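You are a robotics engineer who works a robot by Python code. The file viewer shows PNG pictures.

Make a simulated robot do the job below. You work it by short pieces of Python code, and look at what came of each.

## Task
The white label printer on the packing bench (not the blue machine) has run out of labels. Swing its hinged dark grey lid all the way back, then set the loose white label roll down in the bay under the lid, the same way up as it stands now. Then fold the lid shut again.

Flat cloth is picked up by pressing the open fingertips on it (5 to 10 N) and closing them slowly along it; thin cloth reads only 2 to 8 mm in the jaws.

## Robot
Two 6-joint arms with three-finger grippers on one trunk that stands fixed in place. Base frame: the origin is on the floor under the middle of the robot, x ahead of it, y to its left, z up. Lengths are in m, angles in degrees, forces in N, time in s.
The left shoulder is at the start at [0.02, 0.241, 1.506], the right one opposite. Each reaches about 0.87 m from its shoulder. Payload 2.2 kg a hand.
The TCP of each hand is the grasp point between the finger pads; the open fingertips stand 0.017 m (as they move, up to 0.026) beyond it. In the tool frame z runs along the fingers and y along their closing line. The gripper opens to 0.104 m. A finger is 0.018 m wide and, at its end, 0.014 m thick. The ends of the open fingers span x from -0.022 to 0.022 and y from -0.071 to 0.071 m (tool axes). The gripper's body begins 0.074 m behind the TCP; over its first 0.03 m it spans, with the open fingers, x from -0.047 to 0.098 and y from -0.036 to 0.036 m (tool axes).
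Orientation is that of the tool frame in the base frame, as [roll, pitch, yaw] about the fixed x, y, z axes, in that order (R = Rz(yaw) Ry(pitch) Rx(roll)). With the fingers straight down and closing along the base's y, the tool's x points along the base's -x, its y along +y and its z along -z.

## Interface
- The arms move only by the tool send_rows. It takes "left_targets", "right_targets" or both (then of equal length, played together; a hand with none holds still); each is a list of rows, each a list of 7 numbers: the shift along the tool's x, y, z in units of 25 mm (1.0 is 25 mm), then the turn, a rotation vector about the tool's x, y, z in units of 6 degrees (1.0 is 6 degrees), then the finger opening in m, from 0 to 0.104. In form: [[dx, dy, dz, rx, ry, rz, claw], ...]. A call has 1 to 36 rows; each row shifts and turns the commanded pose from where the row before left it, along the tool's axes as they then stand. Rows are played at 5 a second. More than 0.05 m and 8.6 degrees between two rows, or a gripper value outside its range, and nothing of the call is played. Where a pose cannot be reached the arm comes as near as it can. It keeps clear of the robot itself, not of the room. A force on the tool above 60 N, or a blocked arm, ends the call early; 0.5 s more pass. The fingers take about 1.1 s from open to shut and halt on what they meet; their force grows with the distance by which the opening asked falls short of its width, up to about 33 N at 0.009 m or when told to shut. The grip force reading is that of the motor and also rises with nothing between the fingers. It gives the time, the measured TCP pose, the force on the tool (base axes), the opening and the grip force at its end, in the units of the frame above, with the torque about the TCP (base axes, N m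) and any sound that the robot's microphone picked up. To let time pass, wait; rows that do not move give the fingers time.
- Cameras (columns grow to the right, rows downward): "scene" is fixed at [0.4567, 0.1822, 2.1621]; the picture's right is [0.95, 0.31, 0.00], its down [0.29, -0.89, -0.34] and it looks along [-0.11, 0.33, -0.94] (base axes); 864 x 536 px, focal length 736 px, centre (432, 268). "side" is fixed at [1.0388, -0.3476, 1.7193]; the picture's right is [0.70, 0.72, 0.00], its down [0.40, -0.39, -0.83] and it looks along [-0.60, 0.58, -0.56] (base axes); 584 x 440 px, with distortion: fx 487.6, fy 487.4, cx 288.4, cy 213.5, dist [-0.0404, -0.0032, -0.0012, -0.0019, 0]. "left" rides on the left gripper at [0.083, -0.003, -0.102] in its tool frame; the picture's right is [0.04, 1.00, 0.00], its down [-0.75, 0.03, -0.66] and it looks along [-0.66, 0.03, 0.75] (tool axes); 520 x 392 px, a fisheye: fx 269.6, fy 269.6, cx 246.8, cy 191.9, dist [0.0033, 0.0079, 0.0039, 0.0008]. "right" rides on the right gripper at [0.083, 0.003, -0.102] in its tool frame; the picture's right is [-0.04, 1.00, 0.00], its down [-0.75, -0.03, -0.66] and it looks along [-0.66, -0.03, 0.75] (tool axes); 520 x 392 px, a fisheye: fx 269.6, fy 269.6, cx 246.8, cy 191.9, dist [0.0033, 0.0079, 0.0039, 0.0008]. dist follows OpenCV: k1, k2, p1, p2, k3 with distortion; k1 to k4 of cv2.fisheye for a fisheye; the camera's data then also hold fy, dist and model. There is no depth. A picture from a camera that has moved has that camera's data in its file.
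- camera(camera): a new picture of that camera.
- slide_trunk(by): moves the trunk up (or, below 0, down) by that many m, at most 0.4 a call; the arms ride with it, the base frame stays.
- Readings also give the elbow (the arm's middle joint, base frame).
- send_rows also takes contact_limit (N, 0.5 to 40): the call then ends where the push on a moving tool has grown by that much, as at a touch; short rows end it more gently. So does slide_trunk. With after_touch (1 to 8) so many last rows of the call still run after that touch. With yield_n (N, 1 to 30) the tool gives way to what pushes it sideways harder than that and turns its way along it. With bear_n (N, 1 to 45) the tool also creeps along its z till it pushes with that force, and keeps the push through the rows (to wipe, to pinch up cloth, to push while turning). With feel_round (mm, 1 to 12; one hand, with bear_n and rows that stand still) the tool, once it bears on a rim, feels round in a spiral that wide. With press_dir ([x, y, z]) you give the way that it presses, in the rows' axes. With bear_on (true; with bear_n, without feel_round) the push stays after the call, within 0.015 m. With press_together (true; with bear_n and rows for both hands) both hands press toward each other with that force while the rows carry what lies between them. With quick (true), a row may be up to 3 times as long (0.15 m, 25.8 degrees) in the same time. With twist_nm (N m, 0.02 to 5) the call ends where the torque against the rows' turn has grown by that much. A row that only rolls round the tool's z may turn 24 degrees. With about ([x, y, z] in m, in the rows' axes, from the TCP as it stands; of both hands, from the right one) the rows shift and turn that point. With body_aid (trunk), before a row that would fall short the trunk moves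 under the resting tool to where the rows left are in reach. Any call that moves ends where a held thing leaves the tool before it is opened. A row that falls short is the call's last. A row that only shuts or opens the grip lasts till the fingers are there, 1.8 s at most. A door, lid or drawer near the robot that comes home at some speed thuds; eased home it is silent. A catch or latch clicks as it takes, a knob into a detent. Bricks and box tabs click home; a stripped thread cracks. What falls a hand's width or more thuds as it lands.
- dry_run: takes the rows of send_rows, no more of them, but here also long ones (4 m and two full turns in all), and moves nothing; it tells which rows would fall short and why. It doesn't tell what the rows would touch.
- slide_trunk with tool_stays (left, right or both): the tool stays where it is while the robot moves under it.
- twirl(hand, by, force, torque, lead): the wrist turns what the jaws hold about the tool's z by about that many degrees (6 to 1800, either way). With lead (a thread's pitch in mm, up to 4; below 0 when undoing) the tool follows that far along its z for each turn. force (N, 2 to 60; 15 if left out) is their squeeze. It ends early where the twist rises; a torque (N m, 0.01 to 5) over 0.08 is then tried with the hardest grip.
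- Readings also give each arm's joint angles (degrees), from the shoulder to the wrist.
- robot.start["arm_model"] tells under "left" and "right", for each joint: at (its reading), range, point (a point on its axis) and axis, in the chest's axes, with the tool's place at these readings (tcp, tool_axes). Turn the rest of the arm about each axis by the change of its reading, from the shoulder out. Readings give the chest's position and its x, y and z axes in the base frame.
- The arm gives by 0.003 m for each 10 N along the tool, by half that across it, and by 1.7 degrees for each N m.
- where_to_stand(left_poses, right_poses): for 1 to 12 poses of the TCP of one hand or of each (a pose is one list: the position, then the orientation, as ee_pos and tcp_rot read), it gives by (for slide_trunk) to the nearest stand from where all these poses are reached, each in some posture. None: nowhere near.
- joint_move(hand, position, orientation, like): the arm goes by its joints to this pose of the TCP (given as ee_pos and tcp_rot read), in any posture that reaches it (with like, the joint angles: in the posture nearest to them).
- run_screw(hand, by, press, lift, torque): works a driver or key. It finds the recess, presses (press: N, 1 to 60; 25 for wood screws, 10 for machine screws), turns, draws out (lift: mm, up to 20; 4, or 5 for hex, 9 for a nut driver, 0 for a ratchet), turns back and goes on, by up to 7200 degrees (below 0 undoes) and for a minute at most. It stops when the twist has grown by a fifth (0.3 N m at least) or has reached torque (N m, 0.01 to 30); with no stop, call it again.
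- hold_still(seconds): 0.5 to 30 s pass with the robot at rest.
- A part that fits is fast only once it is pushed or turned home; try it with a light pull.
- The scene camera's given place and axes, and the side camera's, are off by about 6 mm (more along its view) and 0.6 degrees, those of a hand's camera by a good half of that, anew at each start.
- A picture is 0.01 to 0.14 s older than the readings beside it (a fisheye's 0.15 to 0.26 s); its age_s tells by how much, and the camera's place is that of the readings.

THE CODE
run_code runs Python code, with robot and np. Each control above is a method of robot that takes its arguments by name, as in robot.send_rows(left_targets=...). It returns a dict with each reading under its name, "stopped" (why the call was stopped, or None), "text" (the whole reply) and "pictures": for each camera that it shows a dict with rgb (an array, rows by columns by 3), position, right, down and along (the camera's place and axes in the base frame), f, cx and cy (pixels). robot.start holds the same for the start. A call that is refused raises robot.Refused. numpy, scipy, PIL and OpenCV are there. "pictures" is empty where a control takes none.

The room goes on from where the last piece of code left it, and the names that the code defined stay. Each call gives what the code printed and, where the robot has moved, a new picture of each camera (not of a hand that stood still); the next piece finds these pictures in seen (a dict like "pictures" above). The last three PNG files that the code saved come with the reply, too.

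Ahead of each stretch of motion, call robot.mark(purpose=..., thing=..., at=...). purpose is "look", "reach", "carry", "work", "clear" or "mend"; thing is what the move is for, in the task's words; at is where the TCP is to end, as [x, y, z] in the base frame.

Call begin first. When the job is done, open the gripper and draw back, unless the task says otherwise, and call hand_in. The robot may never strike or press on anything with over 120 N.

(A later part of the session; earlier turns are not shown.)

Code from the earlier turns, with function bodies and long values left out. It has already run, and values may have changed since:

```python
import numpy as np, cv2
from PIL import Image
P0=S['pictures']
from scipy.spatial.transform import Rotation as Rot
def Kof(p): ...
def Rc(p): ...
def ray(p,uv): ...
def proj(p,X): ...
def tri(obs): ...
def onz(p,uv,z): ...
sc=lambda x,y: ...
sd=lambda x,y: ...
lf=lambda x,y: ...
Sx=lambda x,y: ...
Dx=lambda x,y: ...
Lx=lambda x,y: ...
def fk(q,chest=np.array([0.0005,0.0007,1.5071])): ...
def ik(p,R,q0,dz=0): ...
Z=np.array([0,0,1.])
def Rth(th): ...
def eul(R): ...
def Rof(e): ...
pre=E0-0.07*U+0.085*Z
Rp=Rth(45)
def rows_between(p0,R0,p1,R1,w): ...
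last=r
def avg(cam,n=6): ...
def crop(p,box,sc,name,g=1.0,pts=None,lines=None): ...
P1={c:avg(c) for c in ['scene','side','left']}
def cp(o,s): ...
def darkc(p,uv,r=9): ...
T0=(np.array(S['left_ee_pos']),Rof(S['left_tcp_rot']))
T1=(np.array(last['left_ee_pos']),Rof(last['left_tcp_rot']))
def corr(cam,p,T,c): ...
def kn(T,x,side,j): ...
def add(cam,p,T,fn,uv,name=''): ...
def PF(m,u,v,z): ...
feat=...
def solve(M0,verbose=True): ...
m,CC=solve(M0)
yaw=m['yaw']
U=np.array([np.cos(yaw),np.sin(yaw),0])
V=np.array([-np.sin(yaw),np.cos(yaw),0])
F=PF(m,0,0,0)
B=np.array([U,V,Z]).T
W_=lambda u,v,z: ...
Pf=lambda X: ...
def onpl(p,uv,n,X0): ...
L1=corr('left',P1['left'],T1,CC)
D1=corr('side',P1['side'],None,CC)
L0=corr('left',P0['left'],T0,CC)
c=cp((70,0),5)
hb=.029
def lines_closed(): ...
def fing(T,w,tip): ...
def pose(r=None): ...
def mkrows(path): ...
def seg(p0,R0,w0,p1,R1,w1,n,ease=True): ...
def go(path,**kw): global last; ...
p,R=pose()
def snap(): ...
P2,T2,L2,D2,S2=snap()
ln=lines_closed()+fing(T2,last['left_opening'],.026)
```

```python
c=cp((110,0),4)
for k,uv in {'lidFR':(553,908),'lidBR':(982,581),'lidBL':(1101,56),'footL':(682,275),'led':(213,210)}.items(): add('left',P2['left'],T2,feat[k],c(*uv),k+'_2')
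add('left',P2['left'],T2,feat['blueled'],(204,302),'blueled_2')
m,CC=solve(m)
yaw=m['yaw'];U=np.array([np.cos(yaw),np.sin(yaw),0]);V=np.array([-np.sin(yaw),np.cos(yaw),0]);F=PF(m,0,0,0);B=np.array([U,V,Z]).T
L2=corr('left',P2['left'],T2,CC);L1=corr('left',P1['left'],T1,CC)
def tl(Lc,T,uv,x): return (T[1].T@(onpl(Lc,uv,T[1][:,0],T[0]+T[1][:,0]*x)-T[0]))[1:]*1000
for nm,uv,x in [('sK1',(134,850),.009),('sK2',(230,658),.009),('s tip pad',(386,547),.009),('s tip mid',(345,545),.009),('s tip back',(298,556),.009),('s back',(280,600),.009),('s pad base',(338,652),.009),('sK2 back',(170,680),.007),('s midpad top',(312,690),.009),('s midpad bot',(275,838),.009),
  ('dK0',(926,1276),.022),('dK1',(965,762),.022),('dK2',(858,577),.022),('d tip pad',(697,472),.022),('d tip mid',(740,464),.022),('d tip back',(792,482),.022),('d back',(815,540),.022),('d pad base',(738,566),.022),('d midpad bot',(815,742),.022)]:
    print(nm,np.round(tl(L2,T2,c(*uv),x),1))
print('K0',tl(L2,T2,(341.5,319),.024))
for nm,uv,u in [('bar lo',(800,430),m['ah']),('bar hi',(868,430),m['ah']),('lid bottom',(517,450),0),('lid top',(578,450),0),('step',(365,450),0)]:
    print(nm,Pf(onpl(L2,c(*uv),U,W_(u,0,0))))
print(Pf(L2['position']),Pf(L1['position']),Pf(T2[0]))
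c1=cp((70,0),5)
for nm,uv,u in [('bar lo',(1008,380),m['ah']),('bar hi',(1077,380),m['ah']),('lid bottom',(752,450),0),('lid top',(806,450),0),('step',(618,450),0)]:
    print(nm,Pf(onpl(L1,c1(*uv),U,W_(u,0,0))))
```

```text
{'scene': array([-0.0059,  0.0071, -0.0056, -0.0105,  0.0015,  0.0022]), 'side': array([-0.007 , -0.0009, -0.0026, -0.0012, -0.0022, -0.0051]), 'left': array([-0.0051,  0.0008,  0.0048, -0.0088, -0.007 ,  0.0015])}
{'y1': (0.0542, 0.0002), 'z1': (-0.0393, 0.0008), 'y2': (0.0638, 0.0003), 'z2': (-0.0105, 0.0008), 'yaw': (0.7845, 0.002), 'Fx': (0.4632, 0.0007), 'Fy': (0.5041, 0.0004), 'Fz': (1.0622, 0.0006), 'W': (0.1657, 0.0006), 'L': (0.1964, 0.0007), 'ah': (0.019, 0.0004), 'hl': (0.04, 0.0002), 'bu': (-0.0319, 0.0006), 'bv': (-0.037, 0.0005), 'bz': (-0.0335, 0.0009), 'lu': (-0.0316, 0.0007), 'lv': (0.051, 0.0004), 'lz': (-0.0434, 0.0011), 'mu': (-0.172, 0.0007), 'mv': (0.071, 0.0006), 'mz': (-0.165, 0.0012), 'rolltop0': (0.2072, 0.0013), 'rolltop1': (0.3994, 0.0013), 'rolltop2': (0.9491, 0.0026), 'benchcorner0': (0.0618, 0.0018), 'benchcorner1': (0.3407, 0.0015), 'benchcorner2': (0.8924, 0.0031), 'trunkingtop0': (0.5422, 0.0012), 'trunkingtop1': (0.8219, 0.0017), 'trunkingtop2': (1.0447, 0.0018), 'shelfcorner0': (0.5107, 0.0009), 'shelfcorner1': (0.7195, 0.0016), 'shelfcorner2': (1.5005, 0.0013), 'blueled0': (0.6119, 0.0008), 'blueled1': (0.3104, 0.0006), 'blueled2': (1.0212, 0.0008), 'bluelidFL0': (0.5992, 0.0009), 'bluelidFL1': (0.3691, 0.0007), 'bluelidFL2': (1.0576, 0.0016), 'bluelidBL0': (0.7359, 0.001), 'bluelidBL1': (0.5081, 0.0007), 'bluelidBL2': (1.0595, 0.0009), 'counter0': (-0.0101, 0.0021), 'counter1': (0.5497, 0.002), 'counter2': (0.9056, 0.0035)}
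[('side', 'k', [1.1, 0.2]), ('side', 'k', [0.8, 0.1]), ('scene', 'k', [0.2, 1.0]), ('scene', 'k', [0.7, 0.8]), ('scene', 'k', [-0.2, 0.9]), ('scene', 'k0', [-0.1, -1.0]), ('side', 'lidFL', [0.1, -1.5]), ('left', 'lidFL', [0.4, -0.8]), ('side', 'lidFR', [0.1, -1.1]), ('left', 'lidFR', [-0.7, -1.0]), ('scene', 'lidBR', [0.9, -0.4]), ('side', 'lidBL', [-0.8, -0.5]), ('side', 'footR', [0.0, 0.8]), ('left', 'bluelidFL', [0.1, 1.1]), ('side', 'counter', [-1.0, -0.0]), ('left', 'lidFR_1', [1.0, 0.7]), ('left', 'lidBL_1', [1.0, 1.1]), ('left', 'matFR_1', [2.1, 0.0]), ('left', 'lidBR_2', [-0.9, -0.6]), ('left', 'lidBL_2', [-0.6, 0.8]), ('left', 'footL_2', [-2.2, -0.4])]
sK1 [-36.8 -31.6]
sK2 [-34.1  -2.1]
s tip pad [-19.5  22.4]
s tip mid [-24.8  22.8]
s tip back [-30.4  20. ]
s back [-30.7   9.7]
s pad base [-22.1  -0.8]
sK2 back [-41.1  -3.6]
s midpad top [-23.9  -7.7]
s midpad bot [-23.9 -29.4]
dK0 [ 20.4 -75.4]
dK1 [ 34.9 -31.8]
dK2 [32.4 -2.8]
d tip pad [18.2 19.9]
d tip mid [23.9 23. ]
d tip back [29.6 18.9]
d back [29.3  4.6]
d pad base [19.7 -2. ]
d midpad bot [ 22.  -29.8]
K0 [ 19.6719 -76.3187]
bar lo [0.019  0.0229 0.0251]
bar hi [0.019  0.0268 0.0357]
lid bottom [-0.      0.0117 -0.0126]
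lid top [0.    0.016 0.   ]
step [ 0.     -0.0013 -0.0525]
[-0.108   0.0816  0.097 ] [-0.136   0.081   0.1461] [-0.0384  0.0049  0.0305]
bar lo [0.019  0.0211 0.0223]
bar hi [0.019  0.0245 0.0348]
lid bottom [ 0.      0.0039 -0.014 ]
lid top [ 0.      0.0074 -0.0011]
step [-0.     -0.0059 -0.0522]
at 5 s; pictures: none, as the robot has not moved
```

```python
def r2(a): a=np.radians(a);return np.array([[np.cos(a),-np.sin(a)],[np.sin(a),np.cos(a)]])
def dens(P,n=14): P=np.array(P);return np.vstack([np.linspace(P[i],P[(i+1)%len(P)],n,endpoint=False) for i in range(len(P))])
cir=lambda c,r:np.array(c)+r*np.c_[np.cos(np.linspace(0,6.28,24)),np.sin(np.linspace(0,6.28,24))]
K0=np.array([.020,-.076])
FP=np.vstack([dens([(.019,.023),(.021,-.003),(.033,-.002),(.032,.021),(.026,.024)],24),cir((.0333,-.0025),.007),dens([(.023,-.007),(.023,-.03),(.038,-.03),(.036,-.005)]),cir((.036,-.032),.007)])
def fpts(w):
    ph=np.degrees(np.arcsin((w-.038)/2/.099));P=(FP-K0)@r2(-ph).T+K0;return P,P*[-1,1]
def hand2(t,th,w):
    z=r2(-th)[:,0];y=r2(-th)[:,1];return [t+P[:,:1]*y+P[:,1:]*z for P in fpts(w)]
HG=np.array([.1964,-.010]);TH=.011
def l2w(x,al,h=None): h=HG if h is None else h;return (np.array(x)-h)@r2(-al).T+h
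def w2l(x,al,h=None): h=HG if h is None else h;return (np.array(x)-h)@r2(al).T+h
def sbox(P,lo,hi):
    d=np.maximum(np.array(lo)-P,P-np.array(hi));return np.linalg.norm(np.maximum(d,0),axis=1)+np.minimum(d.max(1),0)
def clear(P,al,h=None):
    Q=w2l(P,al,h);return min(sbox(Q,(0,-TH),(.196,0)).min(),(np.linalg.norm(Q-[.019,.030],axis=1)-.0048).min())
def bodyclear(P): return min(sbox(P,(-.002,-.17),(.2,-.012)).min(),sbox(P,(-.06,-.17),(0,-.046)).min())
def tcp_from_tip(P,th,w,side=1):
    tip=fpts(w)[0][0];z=r2(-th)[:,0];y=r2(-th)[:,1];return P-side*tip[0]*y-tip[1]*z
KA=[0,15,28,40,55,75,90,105,115]
Kth=[38,38,38,38,42,47,50,50,47]
Kw=[.038,.038,.028,.020,.020,.025,.030,.036,.040]
Ka=[.017,.021,.023,.020,.016,.012,.010,.007,.004]
Kn=[.0085,.010,.010,.008,.008,.010,.011,.009,.005]
def plan(al,h=None):
    th,w,a,n=[np.interp(al,KA,K) for K in (Kth,Kw,Ka,Kn)]
    return tcp_from_tip(l2w([a,n],al,h),th,w),th,w
def cage(t,th,w,al,h=None):
    P=np.vstack(hand2(t,th,w));A=np.arange(al-14,al+14,.25);ok=np.array([clear(P,x,h)>0 for x in A])
    runs=[];s=None
    for x,o in zip(A,ok):
        if o and s is None:s=x
        if not o and s is not None:runs.append((float(s),float(x-.25)));s=None
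    if s is not None:runs.append((float(s),'inf'))
    return runs
def draw(states,name):
    im=np.full((900,1100,3),255,np.uint8);f=lambda P:np.c_[(P[:,0]+.08)*2900,900-(P[:,1]+.06)*2900].astype(np.int32)
    cv2.polylines(im,[f(np.array([(-.06,-.06),(-.06,-.046),(-.002,-.046),(-.002,-.012),(.2,-.012)]))],False,(0,0,0))
    for t,th,w,al in states:
        cv2.polylines(im,[f(l2w([(0,0),(.196,0),(.196,-TH),(0,-TH)],al)),f(l2w(cir((.019,.03),.0048),al))],True,(0,0,200))
        for P in hand2(t,th,w):
            for x in f(P): cv2.circle(im,tuple(map(int,x)),1,(200,0,0))
    Image.fromarray(im).save(name)
thk=tcp_from_tip(np.array([.016,.004]),38,.038);P=np.vstack(hand2(thk,38,.038));print('hook',thk,clear(P,0),bodyclear(P))
for al in [0,5,10,15,22,28,34,40,48,55,65,75,90,100,105,110]:
    t,th,w=plan(al);print(al,t,round(bodyclear(np.vstack(hand2(t,th,w))),4),cage(t,th,w,al),cage(t,th,w,al,np.array([.196,0])),cage(t,th,w,al,np.array([.19,-.006])))
draw([(thk,38,.038,0)]+[(*plan(a),a) for a in [22,40,60,82,105]],'a.png')
```

```text
hook [-0.0138  0.0032] 0.002616027300785204 0.005395136062375015
0 [-0.0128  0.0077] 0.0044 [(-14.0, -8.5), (-4.5, -3.5), (0.25, 2.5)] [(-14.0, -8.5), (-4.5, -3.75), (0.25, 2.5)] [(-14.0, -8.75), (-4.75, -3.75), (0.25, 2.75)]
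5 [-0.0092  0.0236] 0.0039 [(-9.0, -3.0), (0.75, 1.75), (5.25, 7.75)] [(-9.0, -3.0), (0.75, 1.75), (5.5, 7.75)] [(-9.0, -3.25), (0.75, 1.75), (5.5, 8.0)]
10 [-0.0041  0.0391] 0.014 [(-4.0, 2.0), (6.5, 6.75), (10.25, 13.0)] [(-4.0, 1.75), (6.5, 7.0), (10.5, 13.0)] [(-4.0, 2.0), (6.75, 7.0), (10.75, 13.5)]
15 [0.0023 0.0539] 0.0278 [(1.0, 4.75), (11.5, 12.0), (15.25, 18.25)] [(1.0, 4.75), (11.75, 12.25), (15.75, 18.25)] [(1.0, 5.0), (12.0, 12.5), (16.0, 19.0)]
22 [0.0141 0.0751] 0.0509 [(8.0, 11.75), (22.0, 25.25)] [(8.0, 11.75), (22.75, 25.5)] [(8.0, 12.25), (23.0, 26.25)]
28 [0.0261 0.0921] 0.0695 [(14.5, 18.5), (28.0, 31.25), (41.75, 'inf')] [(15.0, 18.5), (28.75, 31.75)] [(15.25, 19.25), (29.25, 32.5)]
34 [0.0368 0.1081] 0.087 [(21.25, 25.0), (33.25, 36.75), (46.0, 'inf')] [(21.75, 24.0), (34.25, 37.5)] [(22.25, 25.25), (34.75, 38.5)]
40 [0.049  0.1231] 0.1036 [(28.0, 29.75), (39.75, 42.5), (50.25, 'inf')] [(28.5, 30.0), (40.75, 43.5), (53.0, 'inf')] [(29.0, 30.75), (41.5, 44.25), (52.5, 'inf')]
48 [0.0667 0.1416] 0.1219 [(35.75, 36.75), (47.75, 50.25), (58.0, 'inf')] [(36.25, 37.5), (49.0, 51.5), (60.5, 'inf')] [(37.25, 38.25), (50.0, 52.25), (60.5, 'inf')]
55 [0.0843 0.1557] 0.136 [(42.75, 43.25), (55.0, 57.0), (64.75, 'inf')] [(43.5, 44.25), (56.5, 58.25), (66.75, 'inf')] [(41.0, 41.0), (44.75, 45.0), (57.25, 59.25), (67.5, 'inf')]
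65 [0.1125 0.1712] 0.1506 [(52.25, 52.25), (64.75, 66.75), (74.75, 'inf')] [(52.75, 53.5), (67.0, 68.0), (77.25, 'inf')] [(67.5, 69.25), (77.5, 'inf')]
75 [0.1434 0.1814] 0.1601 [(74.75, 76.5), (84.5, 'inf')] [(62.25, 62.25), (77.5, 78.0), (87.5, 'inf')] [(78.0, 79.75), (87.75, 'inf')]
90 [0.1912 0.1843] 0.1618 [(89.75, 91.25), (99.0, 'inf')] [(102.75, 'inf')] [(93.5, 95.25), (102.0, 'inf')]
100 [0.2207 0.1788] 0.1556 [(99.75, 100.5), (107.75, 'inf')] [(112.0, 'inf')] [(103.75, 105.5), (110.5, 'inf')]
105 [0.2352 0.1741] 0.152 [(105.0, 105.25), (112.5, 'inf')] [(116.75, 'inf')] [(109.0, 110.75), (114.75, 'inf')]
110 [0.2482 0.1682] 0.1483 [(116.25, 'inf')] [(121.0, 'inf')] [(114.25, 'inf')]
at 5 s; pictures: a.png
```

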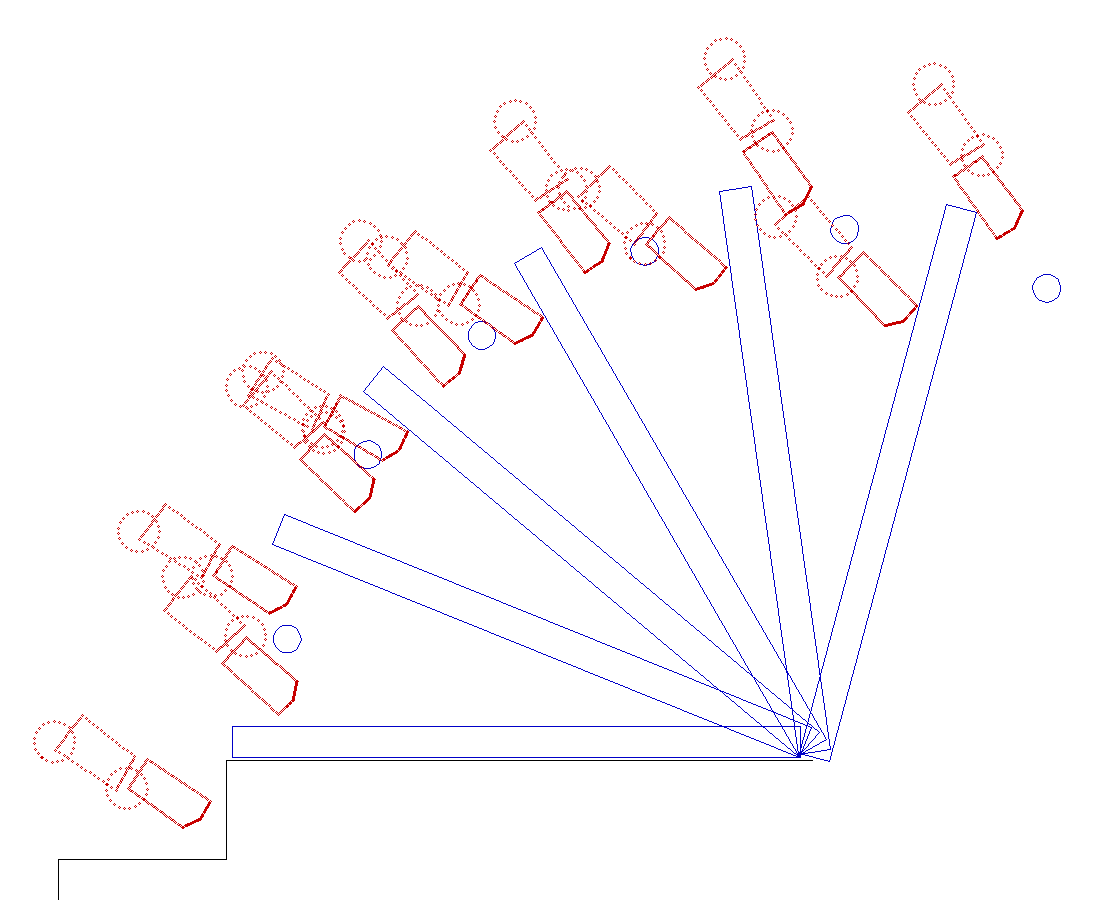

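```python
# commanded pose carries over between calls
Rd=T1[1].T@Rth(45);CMD=None
def cmdpose(): return CMD if CMD is not None else pose()
def mkrows(path):
    p,R=cmdpose();rows=[]
    for p1,R1,w in path: rows.append(rows_between(p,R,p1,R1,w));p,R=p1,R1
    return rows
def go(path,**kw):
    global last,CMD
    last=robot.send_rows(left_targets=mkrows(path),**kw)
    print('\n'.join(l for l in last['text'].split('\n') if not l.startswith(('right','chest axes','left joints allow'))))
    print('stopped',last['stopped'],'| tcp',Pf(last['left_ee_pos']),'aim',Pf(path[-1][0]),'roterr',np.degrees(Rot.from_matrix(path[-1][1].T@pose()[1]).as_rotvec()))
    CMD=(path[-1][0],path[-1][1]) if last['stopped'] is None else None
CMD=(pre+Rp@(T1[1].T@(np.array([0.4349,0.4789,1.0914])-T1[0])),Rp@Rd);print(Pf(CMD[0]),Pf(pose()[0]))
t0=Pf(CMD[0])[[0,2]];t1=np.array([-0.0135,0.0045]);tm=np.array([-0.031,0.011]);path=[]
for s in np.linspace(0,1,8)[1:]:
    t=(1-s)**2*t0+2*s*(1-s)*tm+s*s*t1;th=45-7*min(1,s*1.4);P=np.vstack(hand2(t,th,.038));print(round(clear(P,0),4),round(bodyclear(P),4),end='; ')
    path.append((W_(t[0],0.001,t[1]),Rth(th),.038))
go(path,contact_limit=5)
P3,T3,L3,D3,S3=snap()
crop(L3,(110,0,430,300),4,'a.png',.7,lines=lines_closed())
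crop(D3,(330,160,420,250),10,'b.png',.7)
crop(S3,(450,270,560,380),8,'c.png',.7)
```

```text
[-0.0389  0.0029  0.0302] [-0.0384  0.0049  0.0305]
0.0137 0.0317; 0.0107 0.0274; 0.0082 0.0234; 0.0063 0.019; 0.0052 0.0143; 0.0043 0.0099; 0.0024 0.0051; t: 7.3
left_ee_pos: [0.4522, 0.4938, 1.0651]
left_tcp_rot: [127.9, 0.1, 134.9]
left_force: [-2.3, -2.8, 0.2]
left_ft_torque: [0.05, -0.04, 0.01]
left_opening: 0.038
left_finger_force: 0.1
left_joint angles: [-6.4, 26.4, 0.0, 102.5, -16.6, -63.2, -30.6]
left_elbow: [0.0163, 0.3938, 1.1976]
trunk travel left (down, up): [-0.698, 0.044]
chest position: [-0.0002, 0.0004, 1.5065]
stopped None | tcp [-0.0151  0.0005  0.0029] aim [-0.0135  0.001   0.0045] roterr [-0.1    -0.1018 -0.0474]
at 7 s; pictures: scene, left, side, a.png, b.png, c.png
```

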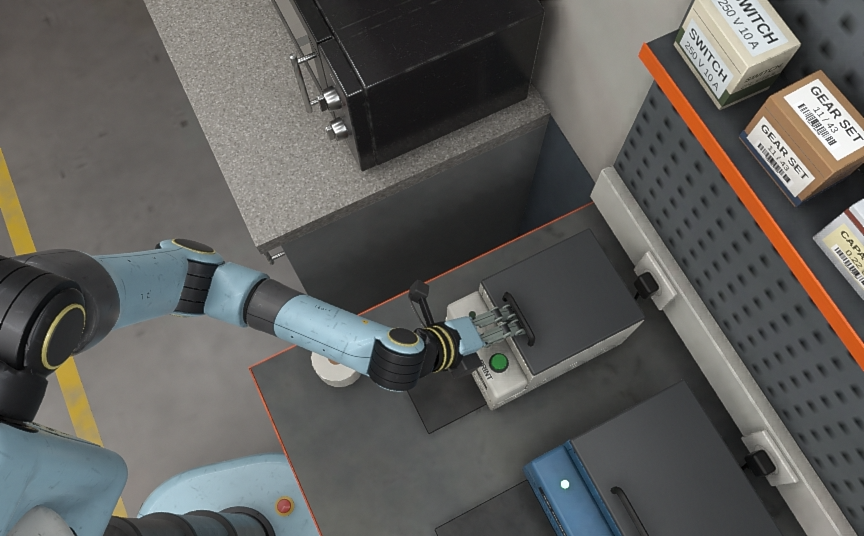

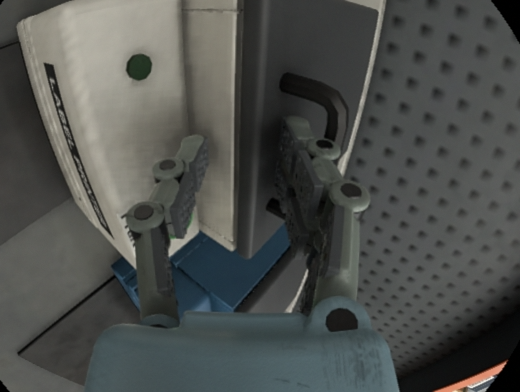

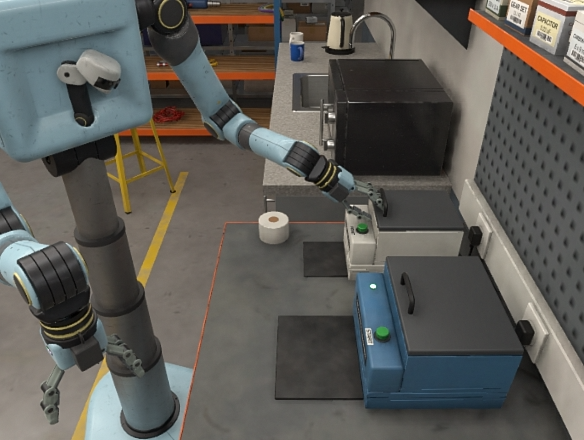

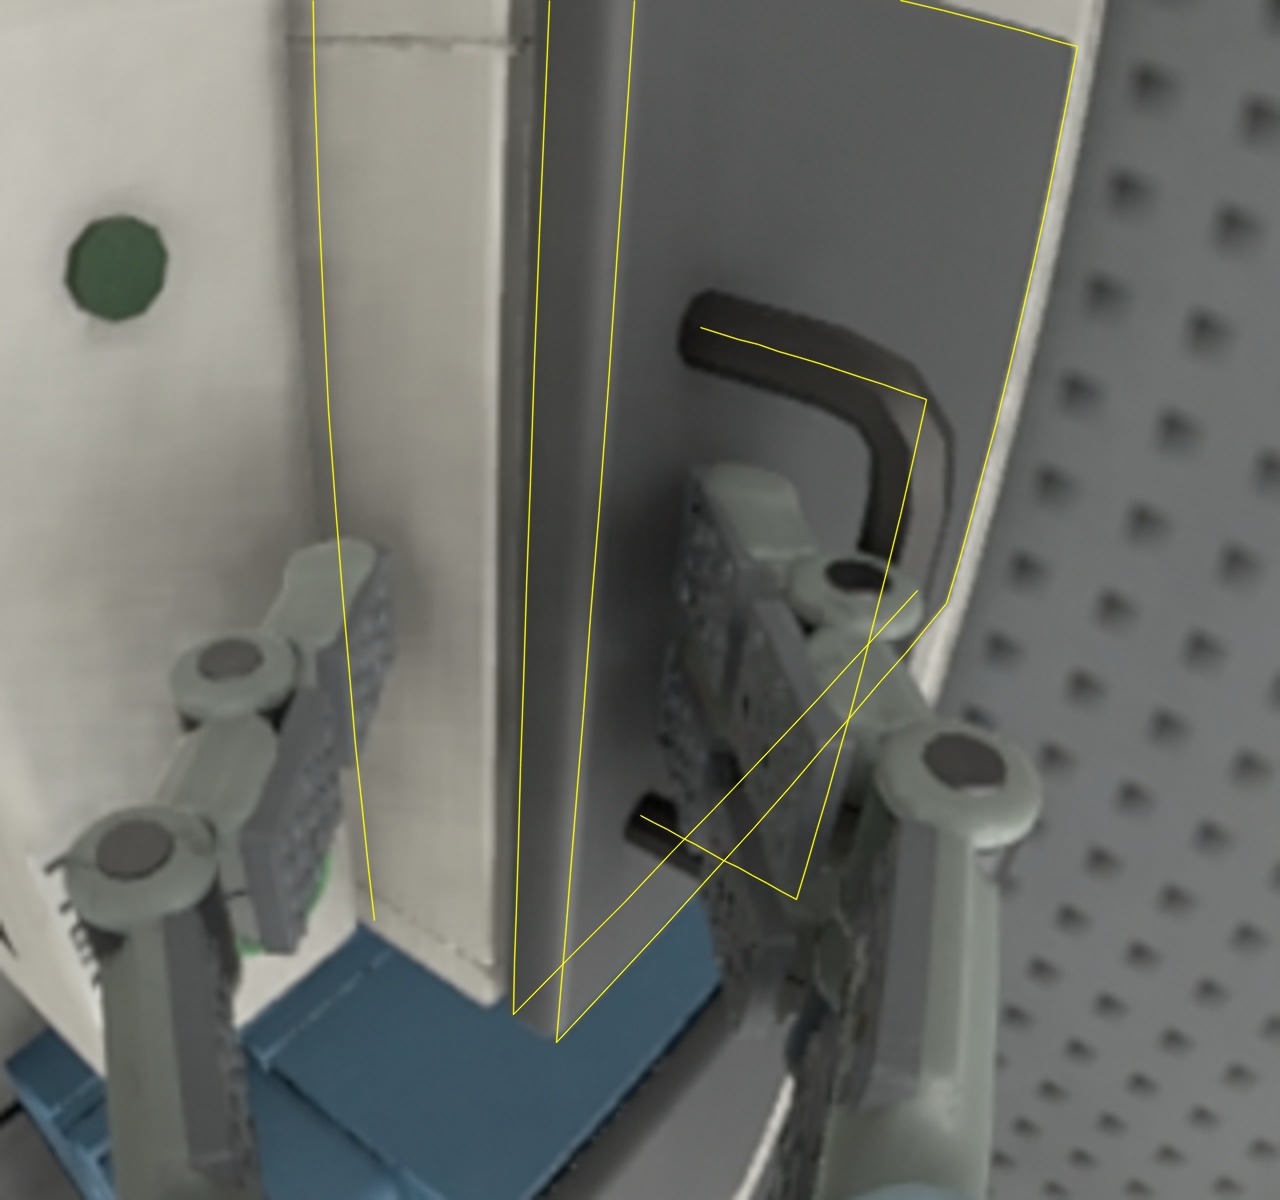

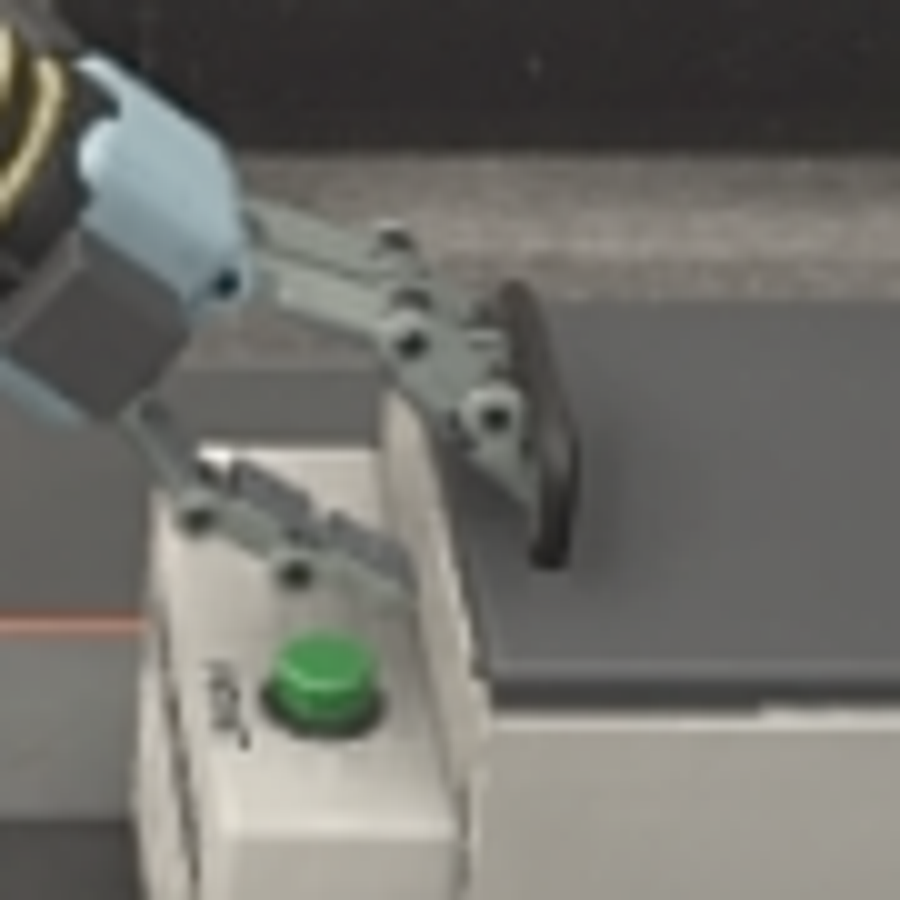

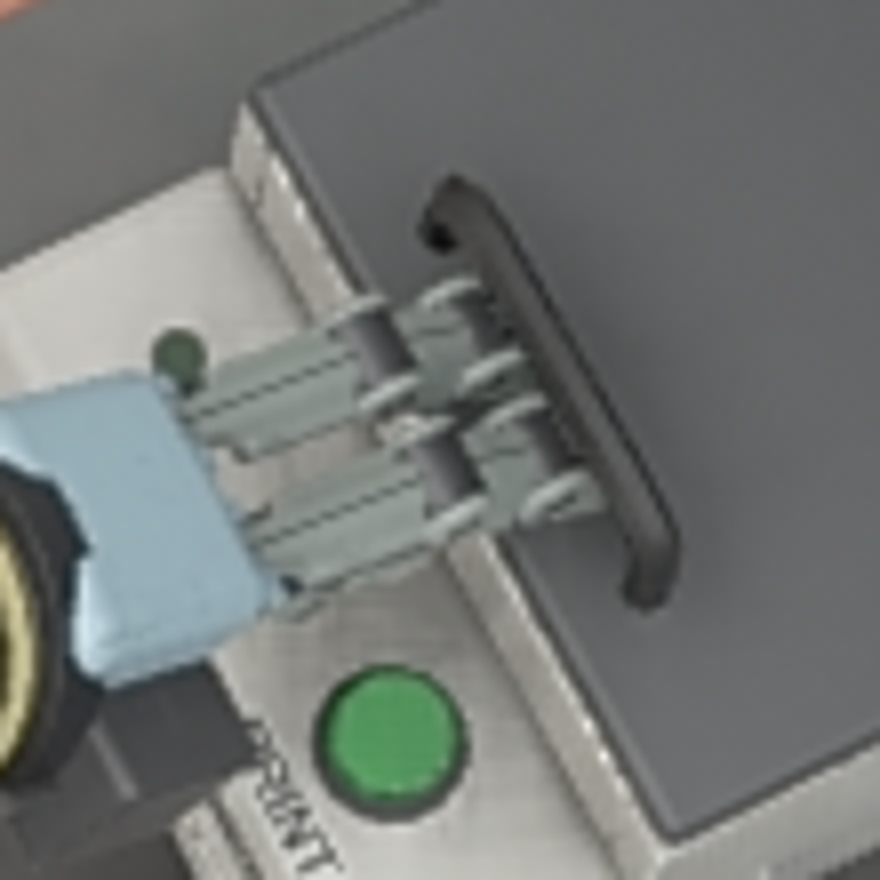

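```python
from scipy.spatial import ConvexHull
dist_=np.vstack([[(.019,.023),(.021,-.003),(.033,.021),(.026,.024)],cir((.0333,-.0025),.008)]);hl_=dist_[ConvexHull(dist_).vertices]
FP=np.vstack([[(.019,.023)],dens(hl_,16),dens([(.023,-.007),(.023,-.03),(.043,-.03),(.041,-.005)]),cir((.036,-.032),.007)])
t=Pf(pose()[0])[[0,2]];print(clear(np.vstack(hand2(t,38,.038)),0))
KA=[0,8,16,24,32,40,55,75,90,105,115]
Kth=[38,38,38,38,38,38,42,47,50,50,47]
Kw=[.038,.038,.038,.034,.026,.020,.020,.026,.032,.039,.043]
Ka=[.0155,.0185,.022,.0245,.025,.023,.017,.012,.010,.007,.004]
Kn=[.004,.004,.0045,.0055,.007,.008,.008,.011,.012,.011,.007]
for al in [0,4,8,12,16,20,24,28,32,36,40,48,55,65,75,90,100,105,110]:
    t,th,w=plan(al);print(al,t,round(bodyclear(np.vstack(hand2(t,th,w))),4),cage(t,th,w,al),cage(t,th,w,al,np.array([.196,0])),cage(t,th,w,al,np.array([.2,-.012])))
def arc(als,h=None):
    out=[]
    for al in als:
        t,th,w=plan(al,h);out.append((W_(t[0],0.001,t[1]),Rth(th),w))
    return out
print(robot.dry_run(left_targets=mkrows(arc(np.arange(4,113,4))))['text'])
```

```text
0.00018287758362911435
0 [-0.0143  0.0032] 0.0059 [(-14.0, -10.0), (-6.0, -4.25), (0.5, 1.25)] [(-14.0, -10.0), (-5.0, -4.75), (0.5, 1.25)] [(-14.0, -9.75), (-6.0, -4.25), (0.5, 1.0)]
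4 [-0.0114  0.0157] 0.003 [(-10.0, -5.75), (-2.0, 0.0), (4.25, 5.25)] [(-10.0, -6.0), (-2.0, 0.0), (4.5, 5.25)] [(-10.0, -5.75), (-2.0, 0.0), (4.25, 5.0)]
8 [-0.0076  0.0278] 0.0053 [(-6.0, -1.5), (2.25, 4.0), (8.25, 9.25)] [(-6.0, -1.5), (2.25, 4.25), (8.75, 9.25)] [(-6.0, -1.5), (2.25, 4.0), (8.0, 9.0), (21.75, 'inf')]
12 [-0.0028  0.0398] 0.0136 [(-2.0, 1.25), (6.75, 8.25), (12.25, 13.25)] [(-2.0, 1.25), (7.0, 8.75), (13.0, 13.5)] [(-2.0, 1.5), (6.5, 8.0), (12.0, 13.0), (25.5, 'inf')]
16 [0.0029 0.0512] 0.0243 [(2.0, 3.75), (11.0, 12.5), (16.25, 17.25), (29.75, 'inf')] [(2.0, 3.75), (11.25, 13.25), (17.25, 17.5)] [(2.0, 3.75), (10.75, 12.25), (16.0, 17.0), (29.0, 'inf')]
20 [0.0096 0.0633] 0.037 [(6.0, 7.25), (15.5, 16.75), (20.25, 21.5), (33.5, 'inf')] [(6.0, 7.5), (15.75, 17.5), (21.25, 21.75)] [(6.0, 7.25), (15.0, 16.25), (19.75, 21.0), (32.75, 'inf')]
24 [0.0171 0.0748] 0.0493 [(10.0, 11.5), (20.0, 20.75), (24.25, 25.75), (37.25, 'inf')] [(10.0, 11.5), (20.25, 21.75), (25.5, 26.0)] [(10.0, 11.25), (19.5, 20.25), (23.75, 25.25), (36.5, 'inf')]
28 [0.0252 0.0872] 0.0631 [(14.0, 16.25), (24.75, 24.75), (28.25, 30.0), (41.25, 'inf')] [(14.0, 16.25), (25.25, 26.0), (29.5, 30.5)] [(14.0, 15.75), (24.25, 24.25), (27.5, 29.25), (40.25, 'inf')]
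32 [0.0341 0.099 ] 0.0764 [(18.0, 20.5), (32.25, 34.25), (45.0, 'inf')] [(18.5, 20.75), (30.0, 30.0), (33.5, 35.0)] [(18.0, 20.25), (31.5, 33.5), (44.0, 'inf')]
36 [0.0423 0.1104] 0.0888 [(23.0, 24.75), (36.0, 38.25), (48.5, 'inf')] [(23.25, 25.0), (37.5, 39.25), (49.75, 'inf')] [(22.5, 24.5), (35.25, 37.5), (47.5, 'inf')]
40 [0.0512 0.1212] 0.1008 [(27.75, 29.0), (39.75, 42.5), (52.0, 'inf')] [(28.25, 29.5), (41.25, 43.5), (53.5, 'inf')] [(27.25, 28.5), (39.0, 41.5), (51.0, 'inf')]
48 [0.068  0.1401] 0.1197 [(35.75, 36.25), (47.75, 50.5), (59.0, 'inf')] [(36.25, 37.0), (49.0, 51.5), (61.0, 'inf')] [(34.75, 35.5), (46.75, 49.25), (58.0, 'inf')]
55 [0.0848 0.1549] 0.1344 [(42.75, 42.75), (55.0, 57.0), (65.25, 'inf')] [(43.25, 43.5), (56.5, 58.25), (67.25, 'inf')] [(41.75, 42.0), (53.75, 55.75), (64.0, 'inf')]
65 [0.113  0.1708] 0.1493 [(64.75, 67.0), (75.25, 'inf')] [(67.0, 68.0), (77.75, 'inf')] [(63.25, 65.5), (73.75, 'inf')]
75 [0.1439 0.1813] 0.159 [(74.75, 77.0), (85.25, 'inf')] [(77.5, 78.25), (88.0, 'inf')] [(73.25, 75.25), (83.5, 'inf')]
90 [0.1914 0.1837] 0.16 [(89.5, 91.5), (99.25, 'inf')] [(103.25, 'inf')] [(87.75, 89.75), (97.75, 'inf')]
100 [0.2213 0.1777] 0.153 [(99.75, 101.25), (108.25, 'inf')] [(112.75, 'inf')] [(97.5, 98.5), (106.75, 'inf')]
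105 [0.236  0.1726] 0.1489 [(105.0, 105.75), (113.0, 'inf')] [(117.25, 'inf')] [(102.75, 103.0), (111.25, 'inf')]
110 [0.2489 0.1665] 0.1449 [(116.75, 'inf')] [(121.75, 'inf')] [(115.25, 'inf')]
every row is in reach
at 7 s; pictures: scene, side
```

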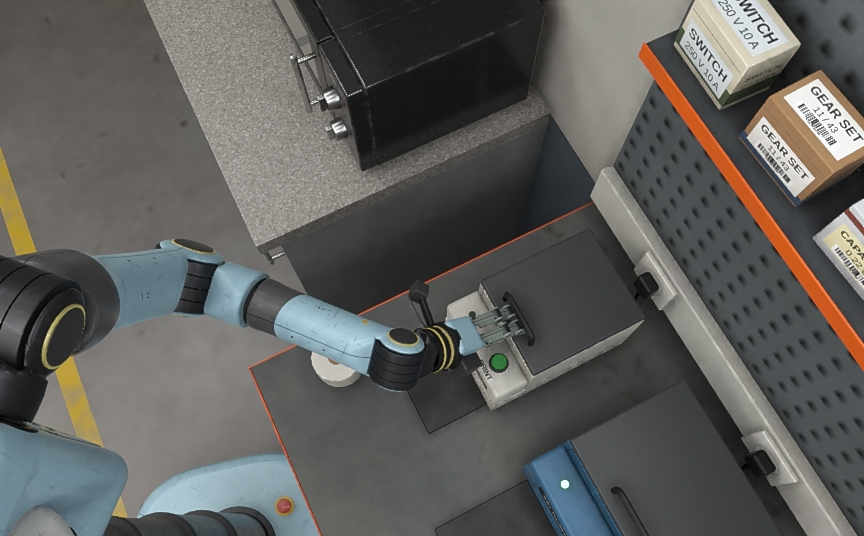

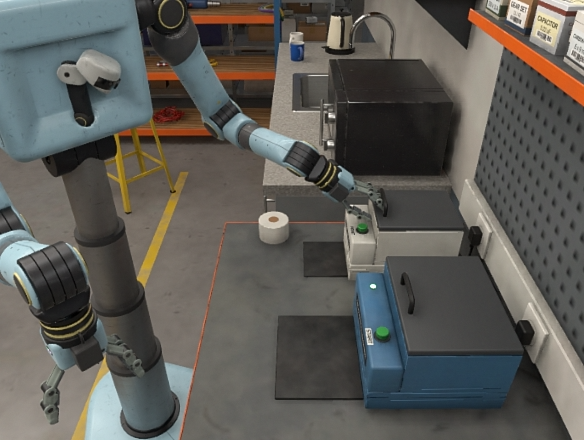

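```python
robot.mark(purpose="work",thing="hinged dark grey lid",at=[float(x) for x in arc([105])[0][0]])
go(arc([2,4,7,10,13,16,19,22,25,28]),contact_limit=10)
def lid_lines(al,h=None):
    w=m['W']/2;q=lambda a,n,v:W_(l2w([a,n],al,h)[0],v,l2w([a,n],al,h)[1]);L=m['L']
    return [[q(0,0,w),q(L,0,w),q(L,0,-w),q(0,0,-w),q(0,0,w)],[q(0,-TH,w),q(L,-TH,w),q(L,-TH,-w),q(0,-TH,-w),q(0,-TH,w)],[q(.019,0,.04),q(.019,.03,.04),q(.019,.03,-.04),q(.019,0,-.04)]]
P4,T4,L4,D4,S4=snap()
crop(L4,(0,0,520,392),2.5,'a.png',.7,lines=lid_lines(28))
crop(D4,(330,120,490,270),7,'b.png',.7,lines=lid_lines(28))
```

```text
t: 11.5
left_ee_pos: [0.4799, 0.522, 1.1488]
left_tcp_rot: [128.1, -0.1, 134.9]
left_force: [-0.1, -1.6, -0.3]
left_ft_torque: [0.03, -0.01, 0.04]
left_opening: 0.0296
left_finger_force: 0.0
left_joint angles: [-0.1, 36.1, 0.0, 107.4, -5.1, -73.4, -33.7]
left_elbow: [0.0473, 0.4426, 1.2288]
trunk travel left (down, up): [-0.698, 0.044]
chest position: [0.0011, -0.0003, 1.507]
stopped None | tcp [0.0245 0.0009 0.0866] aim [0.0252 0.001  0.0872] roterr [0.1    0.0214 0.1103]
at 12 s; pictures: scene, left, side, a.png, b.png
```

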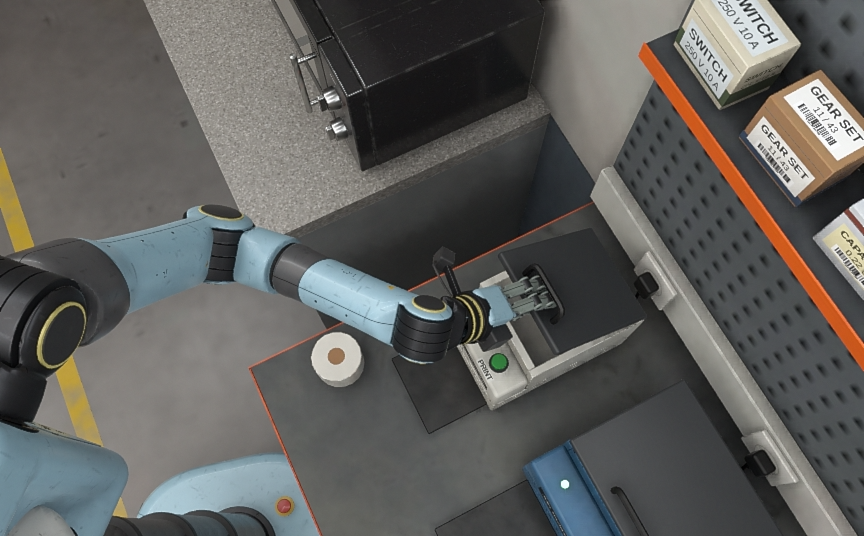

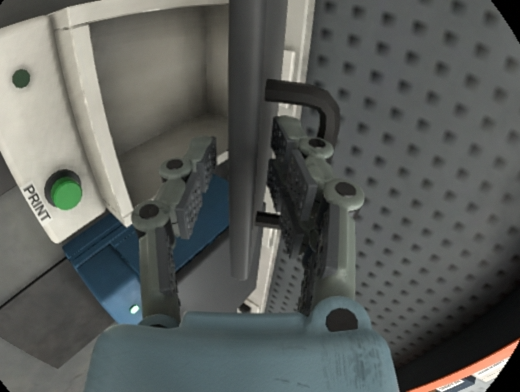

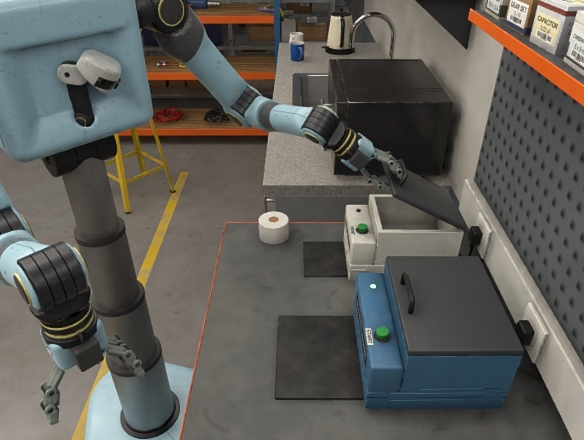

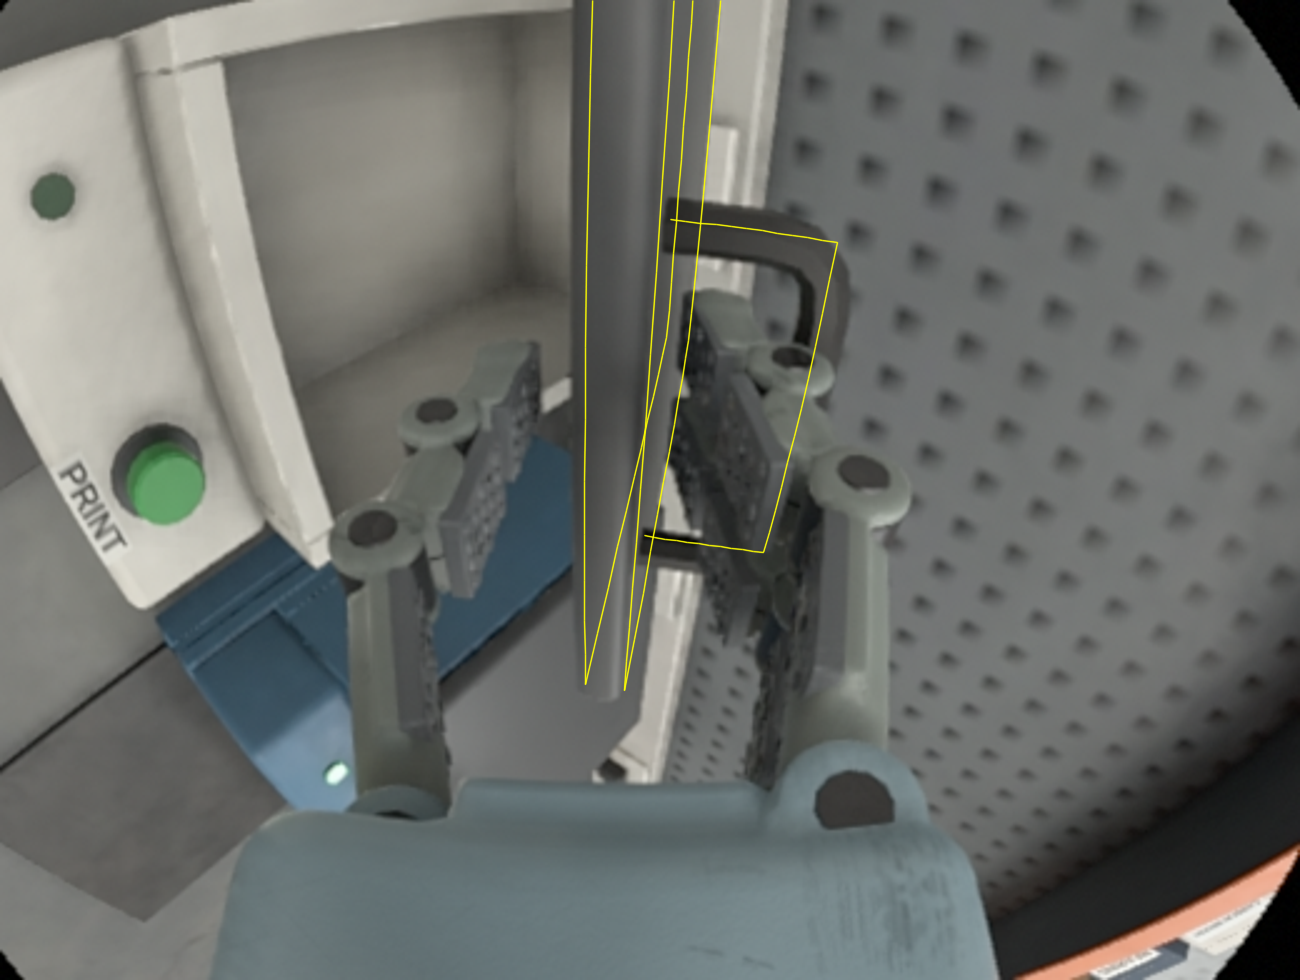

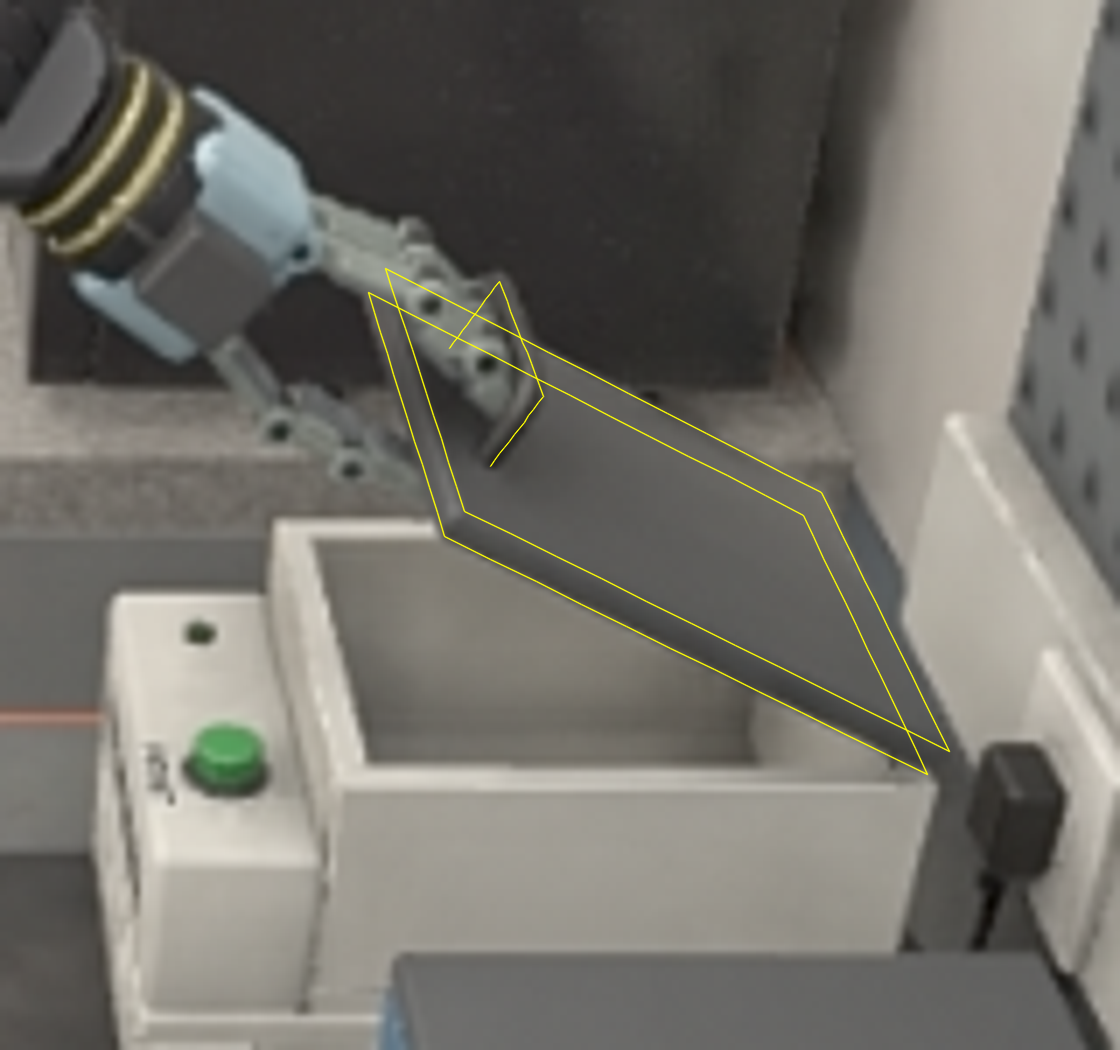

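```python
HG=np.array([.1964,-.007]);TH=.012
Kw=[.038,.038,.038,.034,.026,.022,.022,.028,.034,.041,.045]
go(arc([30,33,36,40,44,48,52,56,60,64,68,72,75,78,80]))
P5,T5,L5,D5,S5=snap()
crop(L5,(0,0,520,392),2.5,'a.png',.7,lines=lid_lines(80))
crop(D5,(350,50,540,270),5,'b.png',.7,lines=lid_lines(80))
crop(S5,(470,180,690,400),5,'c.png',.7,lines=lid_lines(80))
```

```text
t: 15.3
left_ee_pos: [0.5735, 0.6165, 1.2459]
left_tcp_rot: [137.9, 0.1, 134.8]
left_force: [-0.2, 1.4, 0.2]
left_ft_torque: [-0.04, 0.0, 0.0]
left_opening: 0.0304
left_finger_force: 0.3
left_joint angles: [30.0, 41.1, 0.0, 82.2, 13.1, -80.1, -54.1]
left_elbow: [0.1743, 0.466, 1.296]
trunk travel left (down, up): [-0.698, 0.044]
chest position: [0.0012, -0.0, 1.507]
stopped None | tcp [0.1575 0.0017 0.1837] aim [0.1559 0.001  0.1854] roterr [-0.0999 -0.1755  0.0452]
at 15 s; pictures: scene, left, side, a.png, b.png, c.png
```

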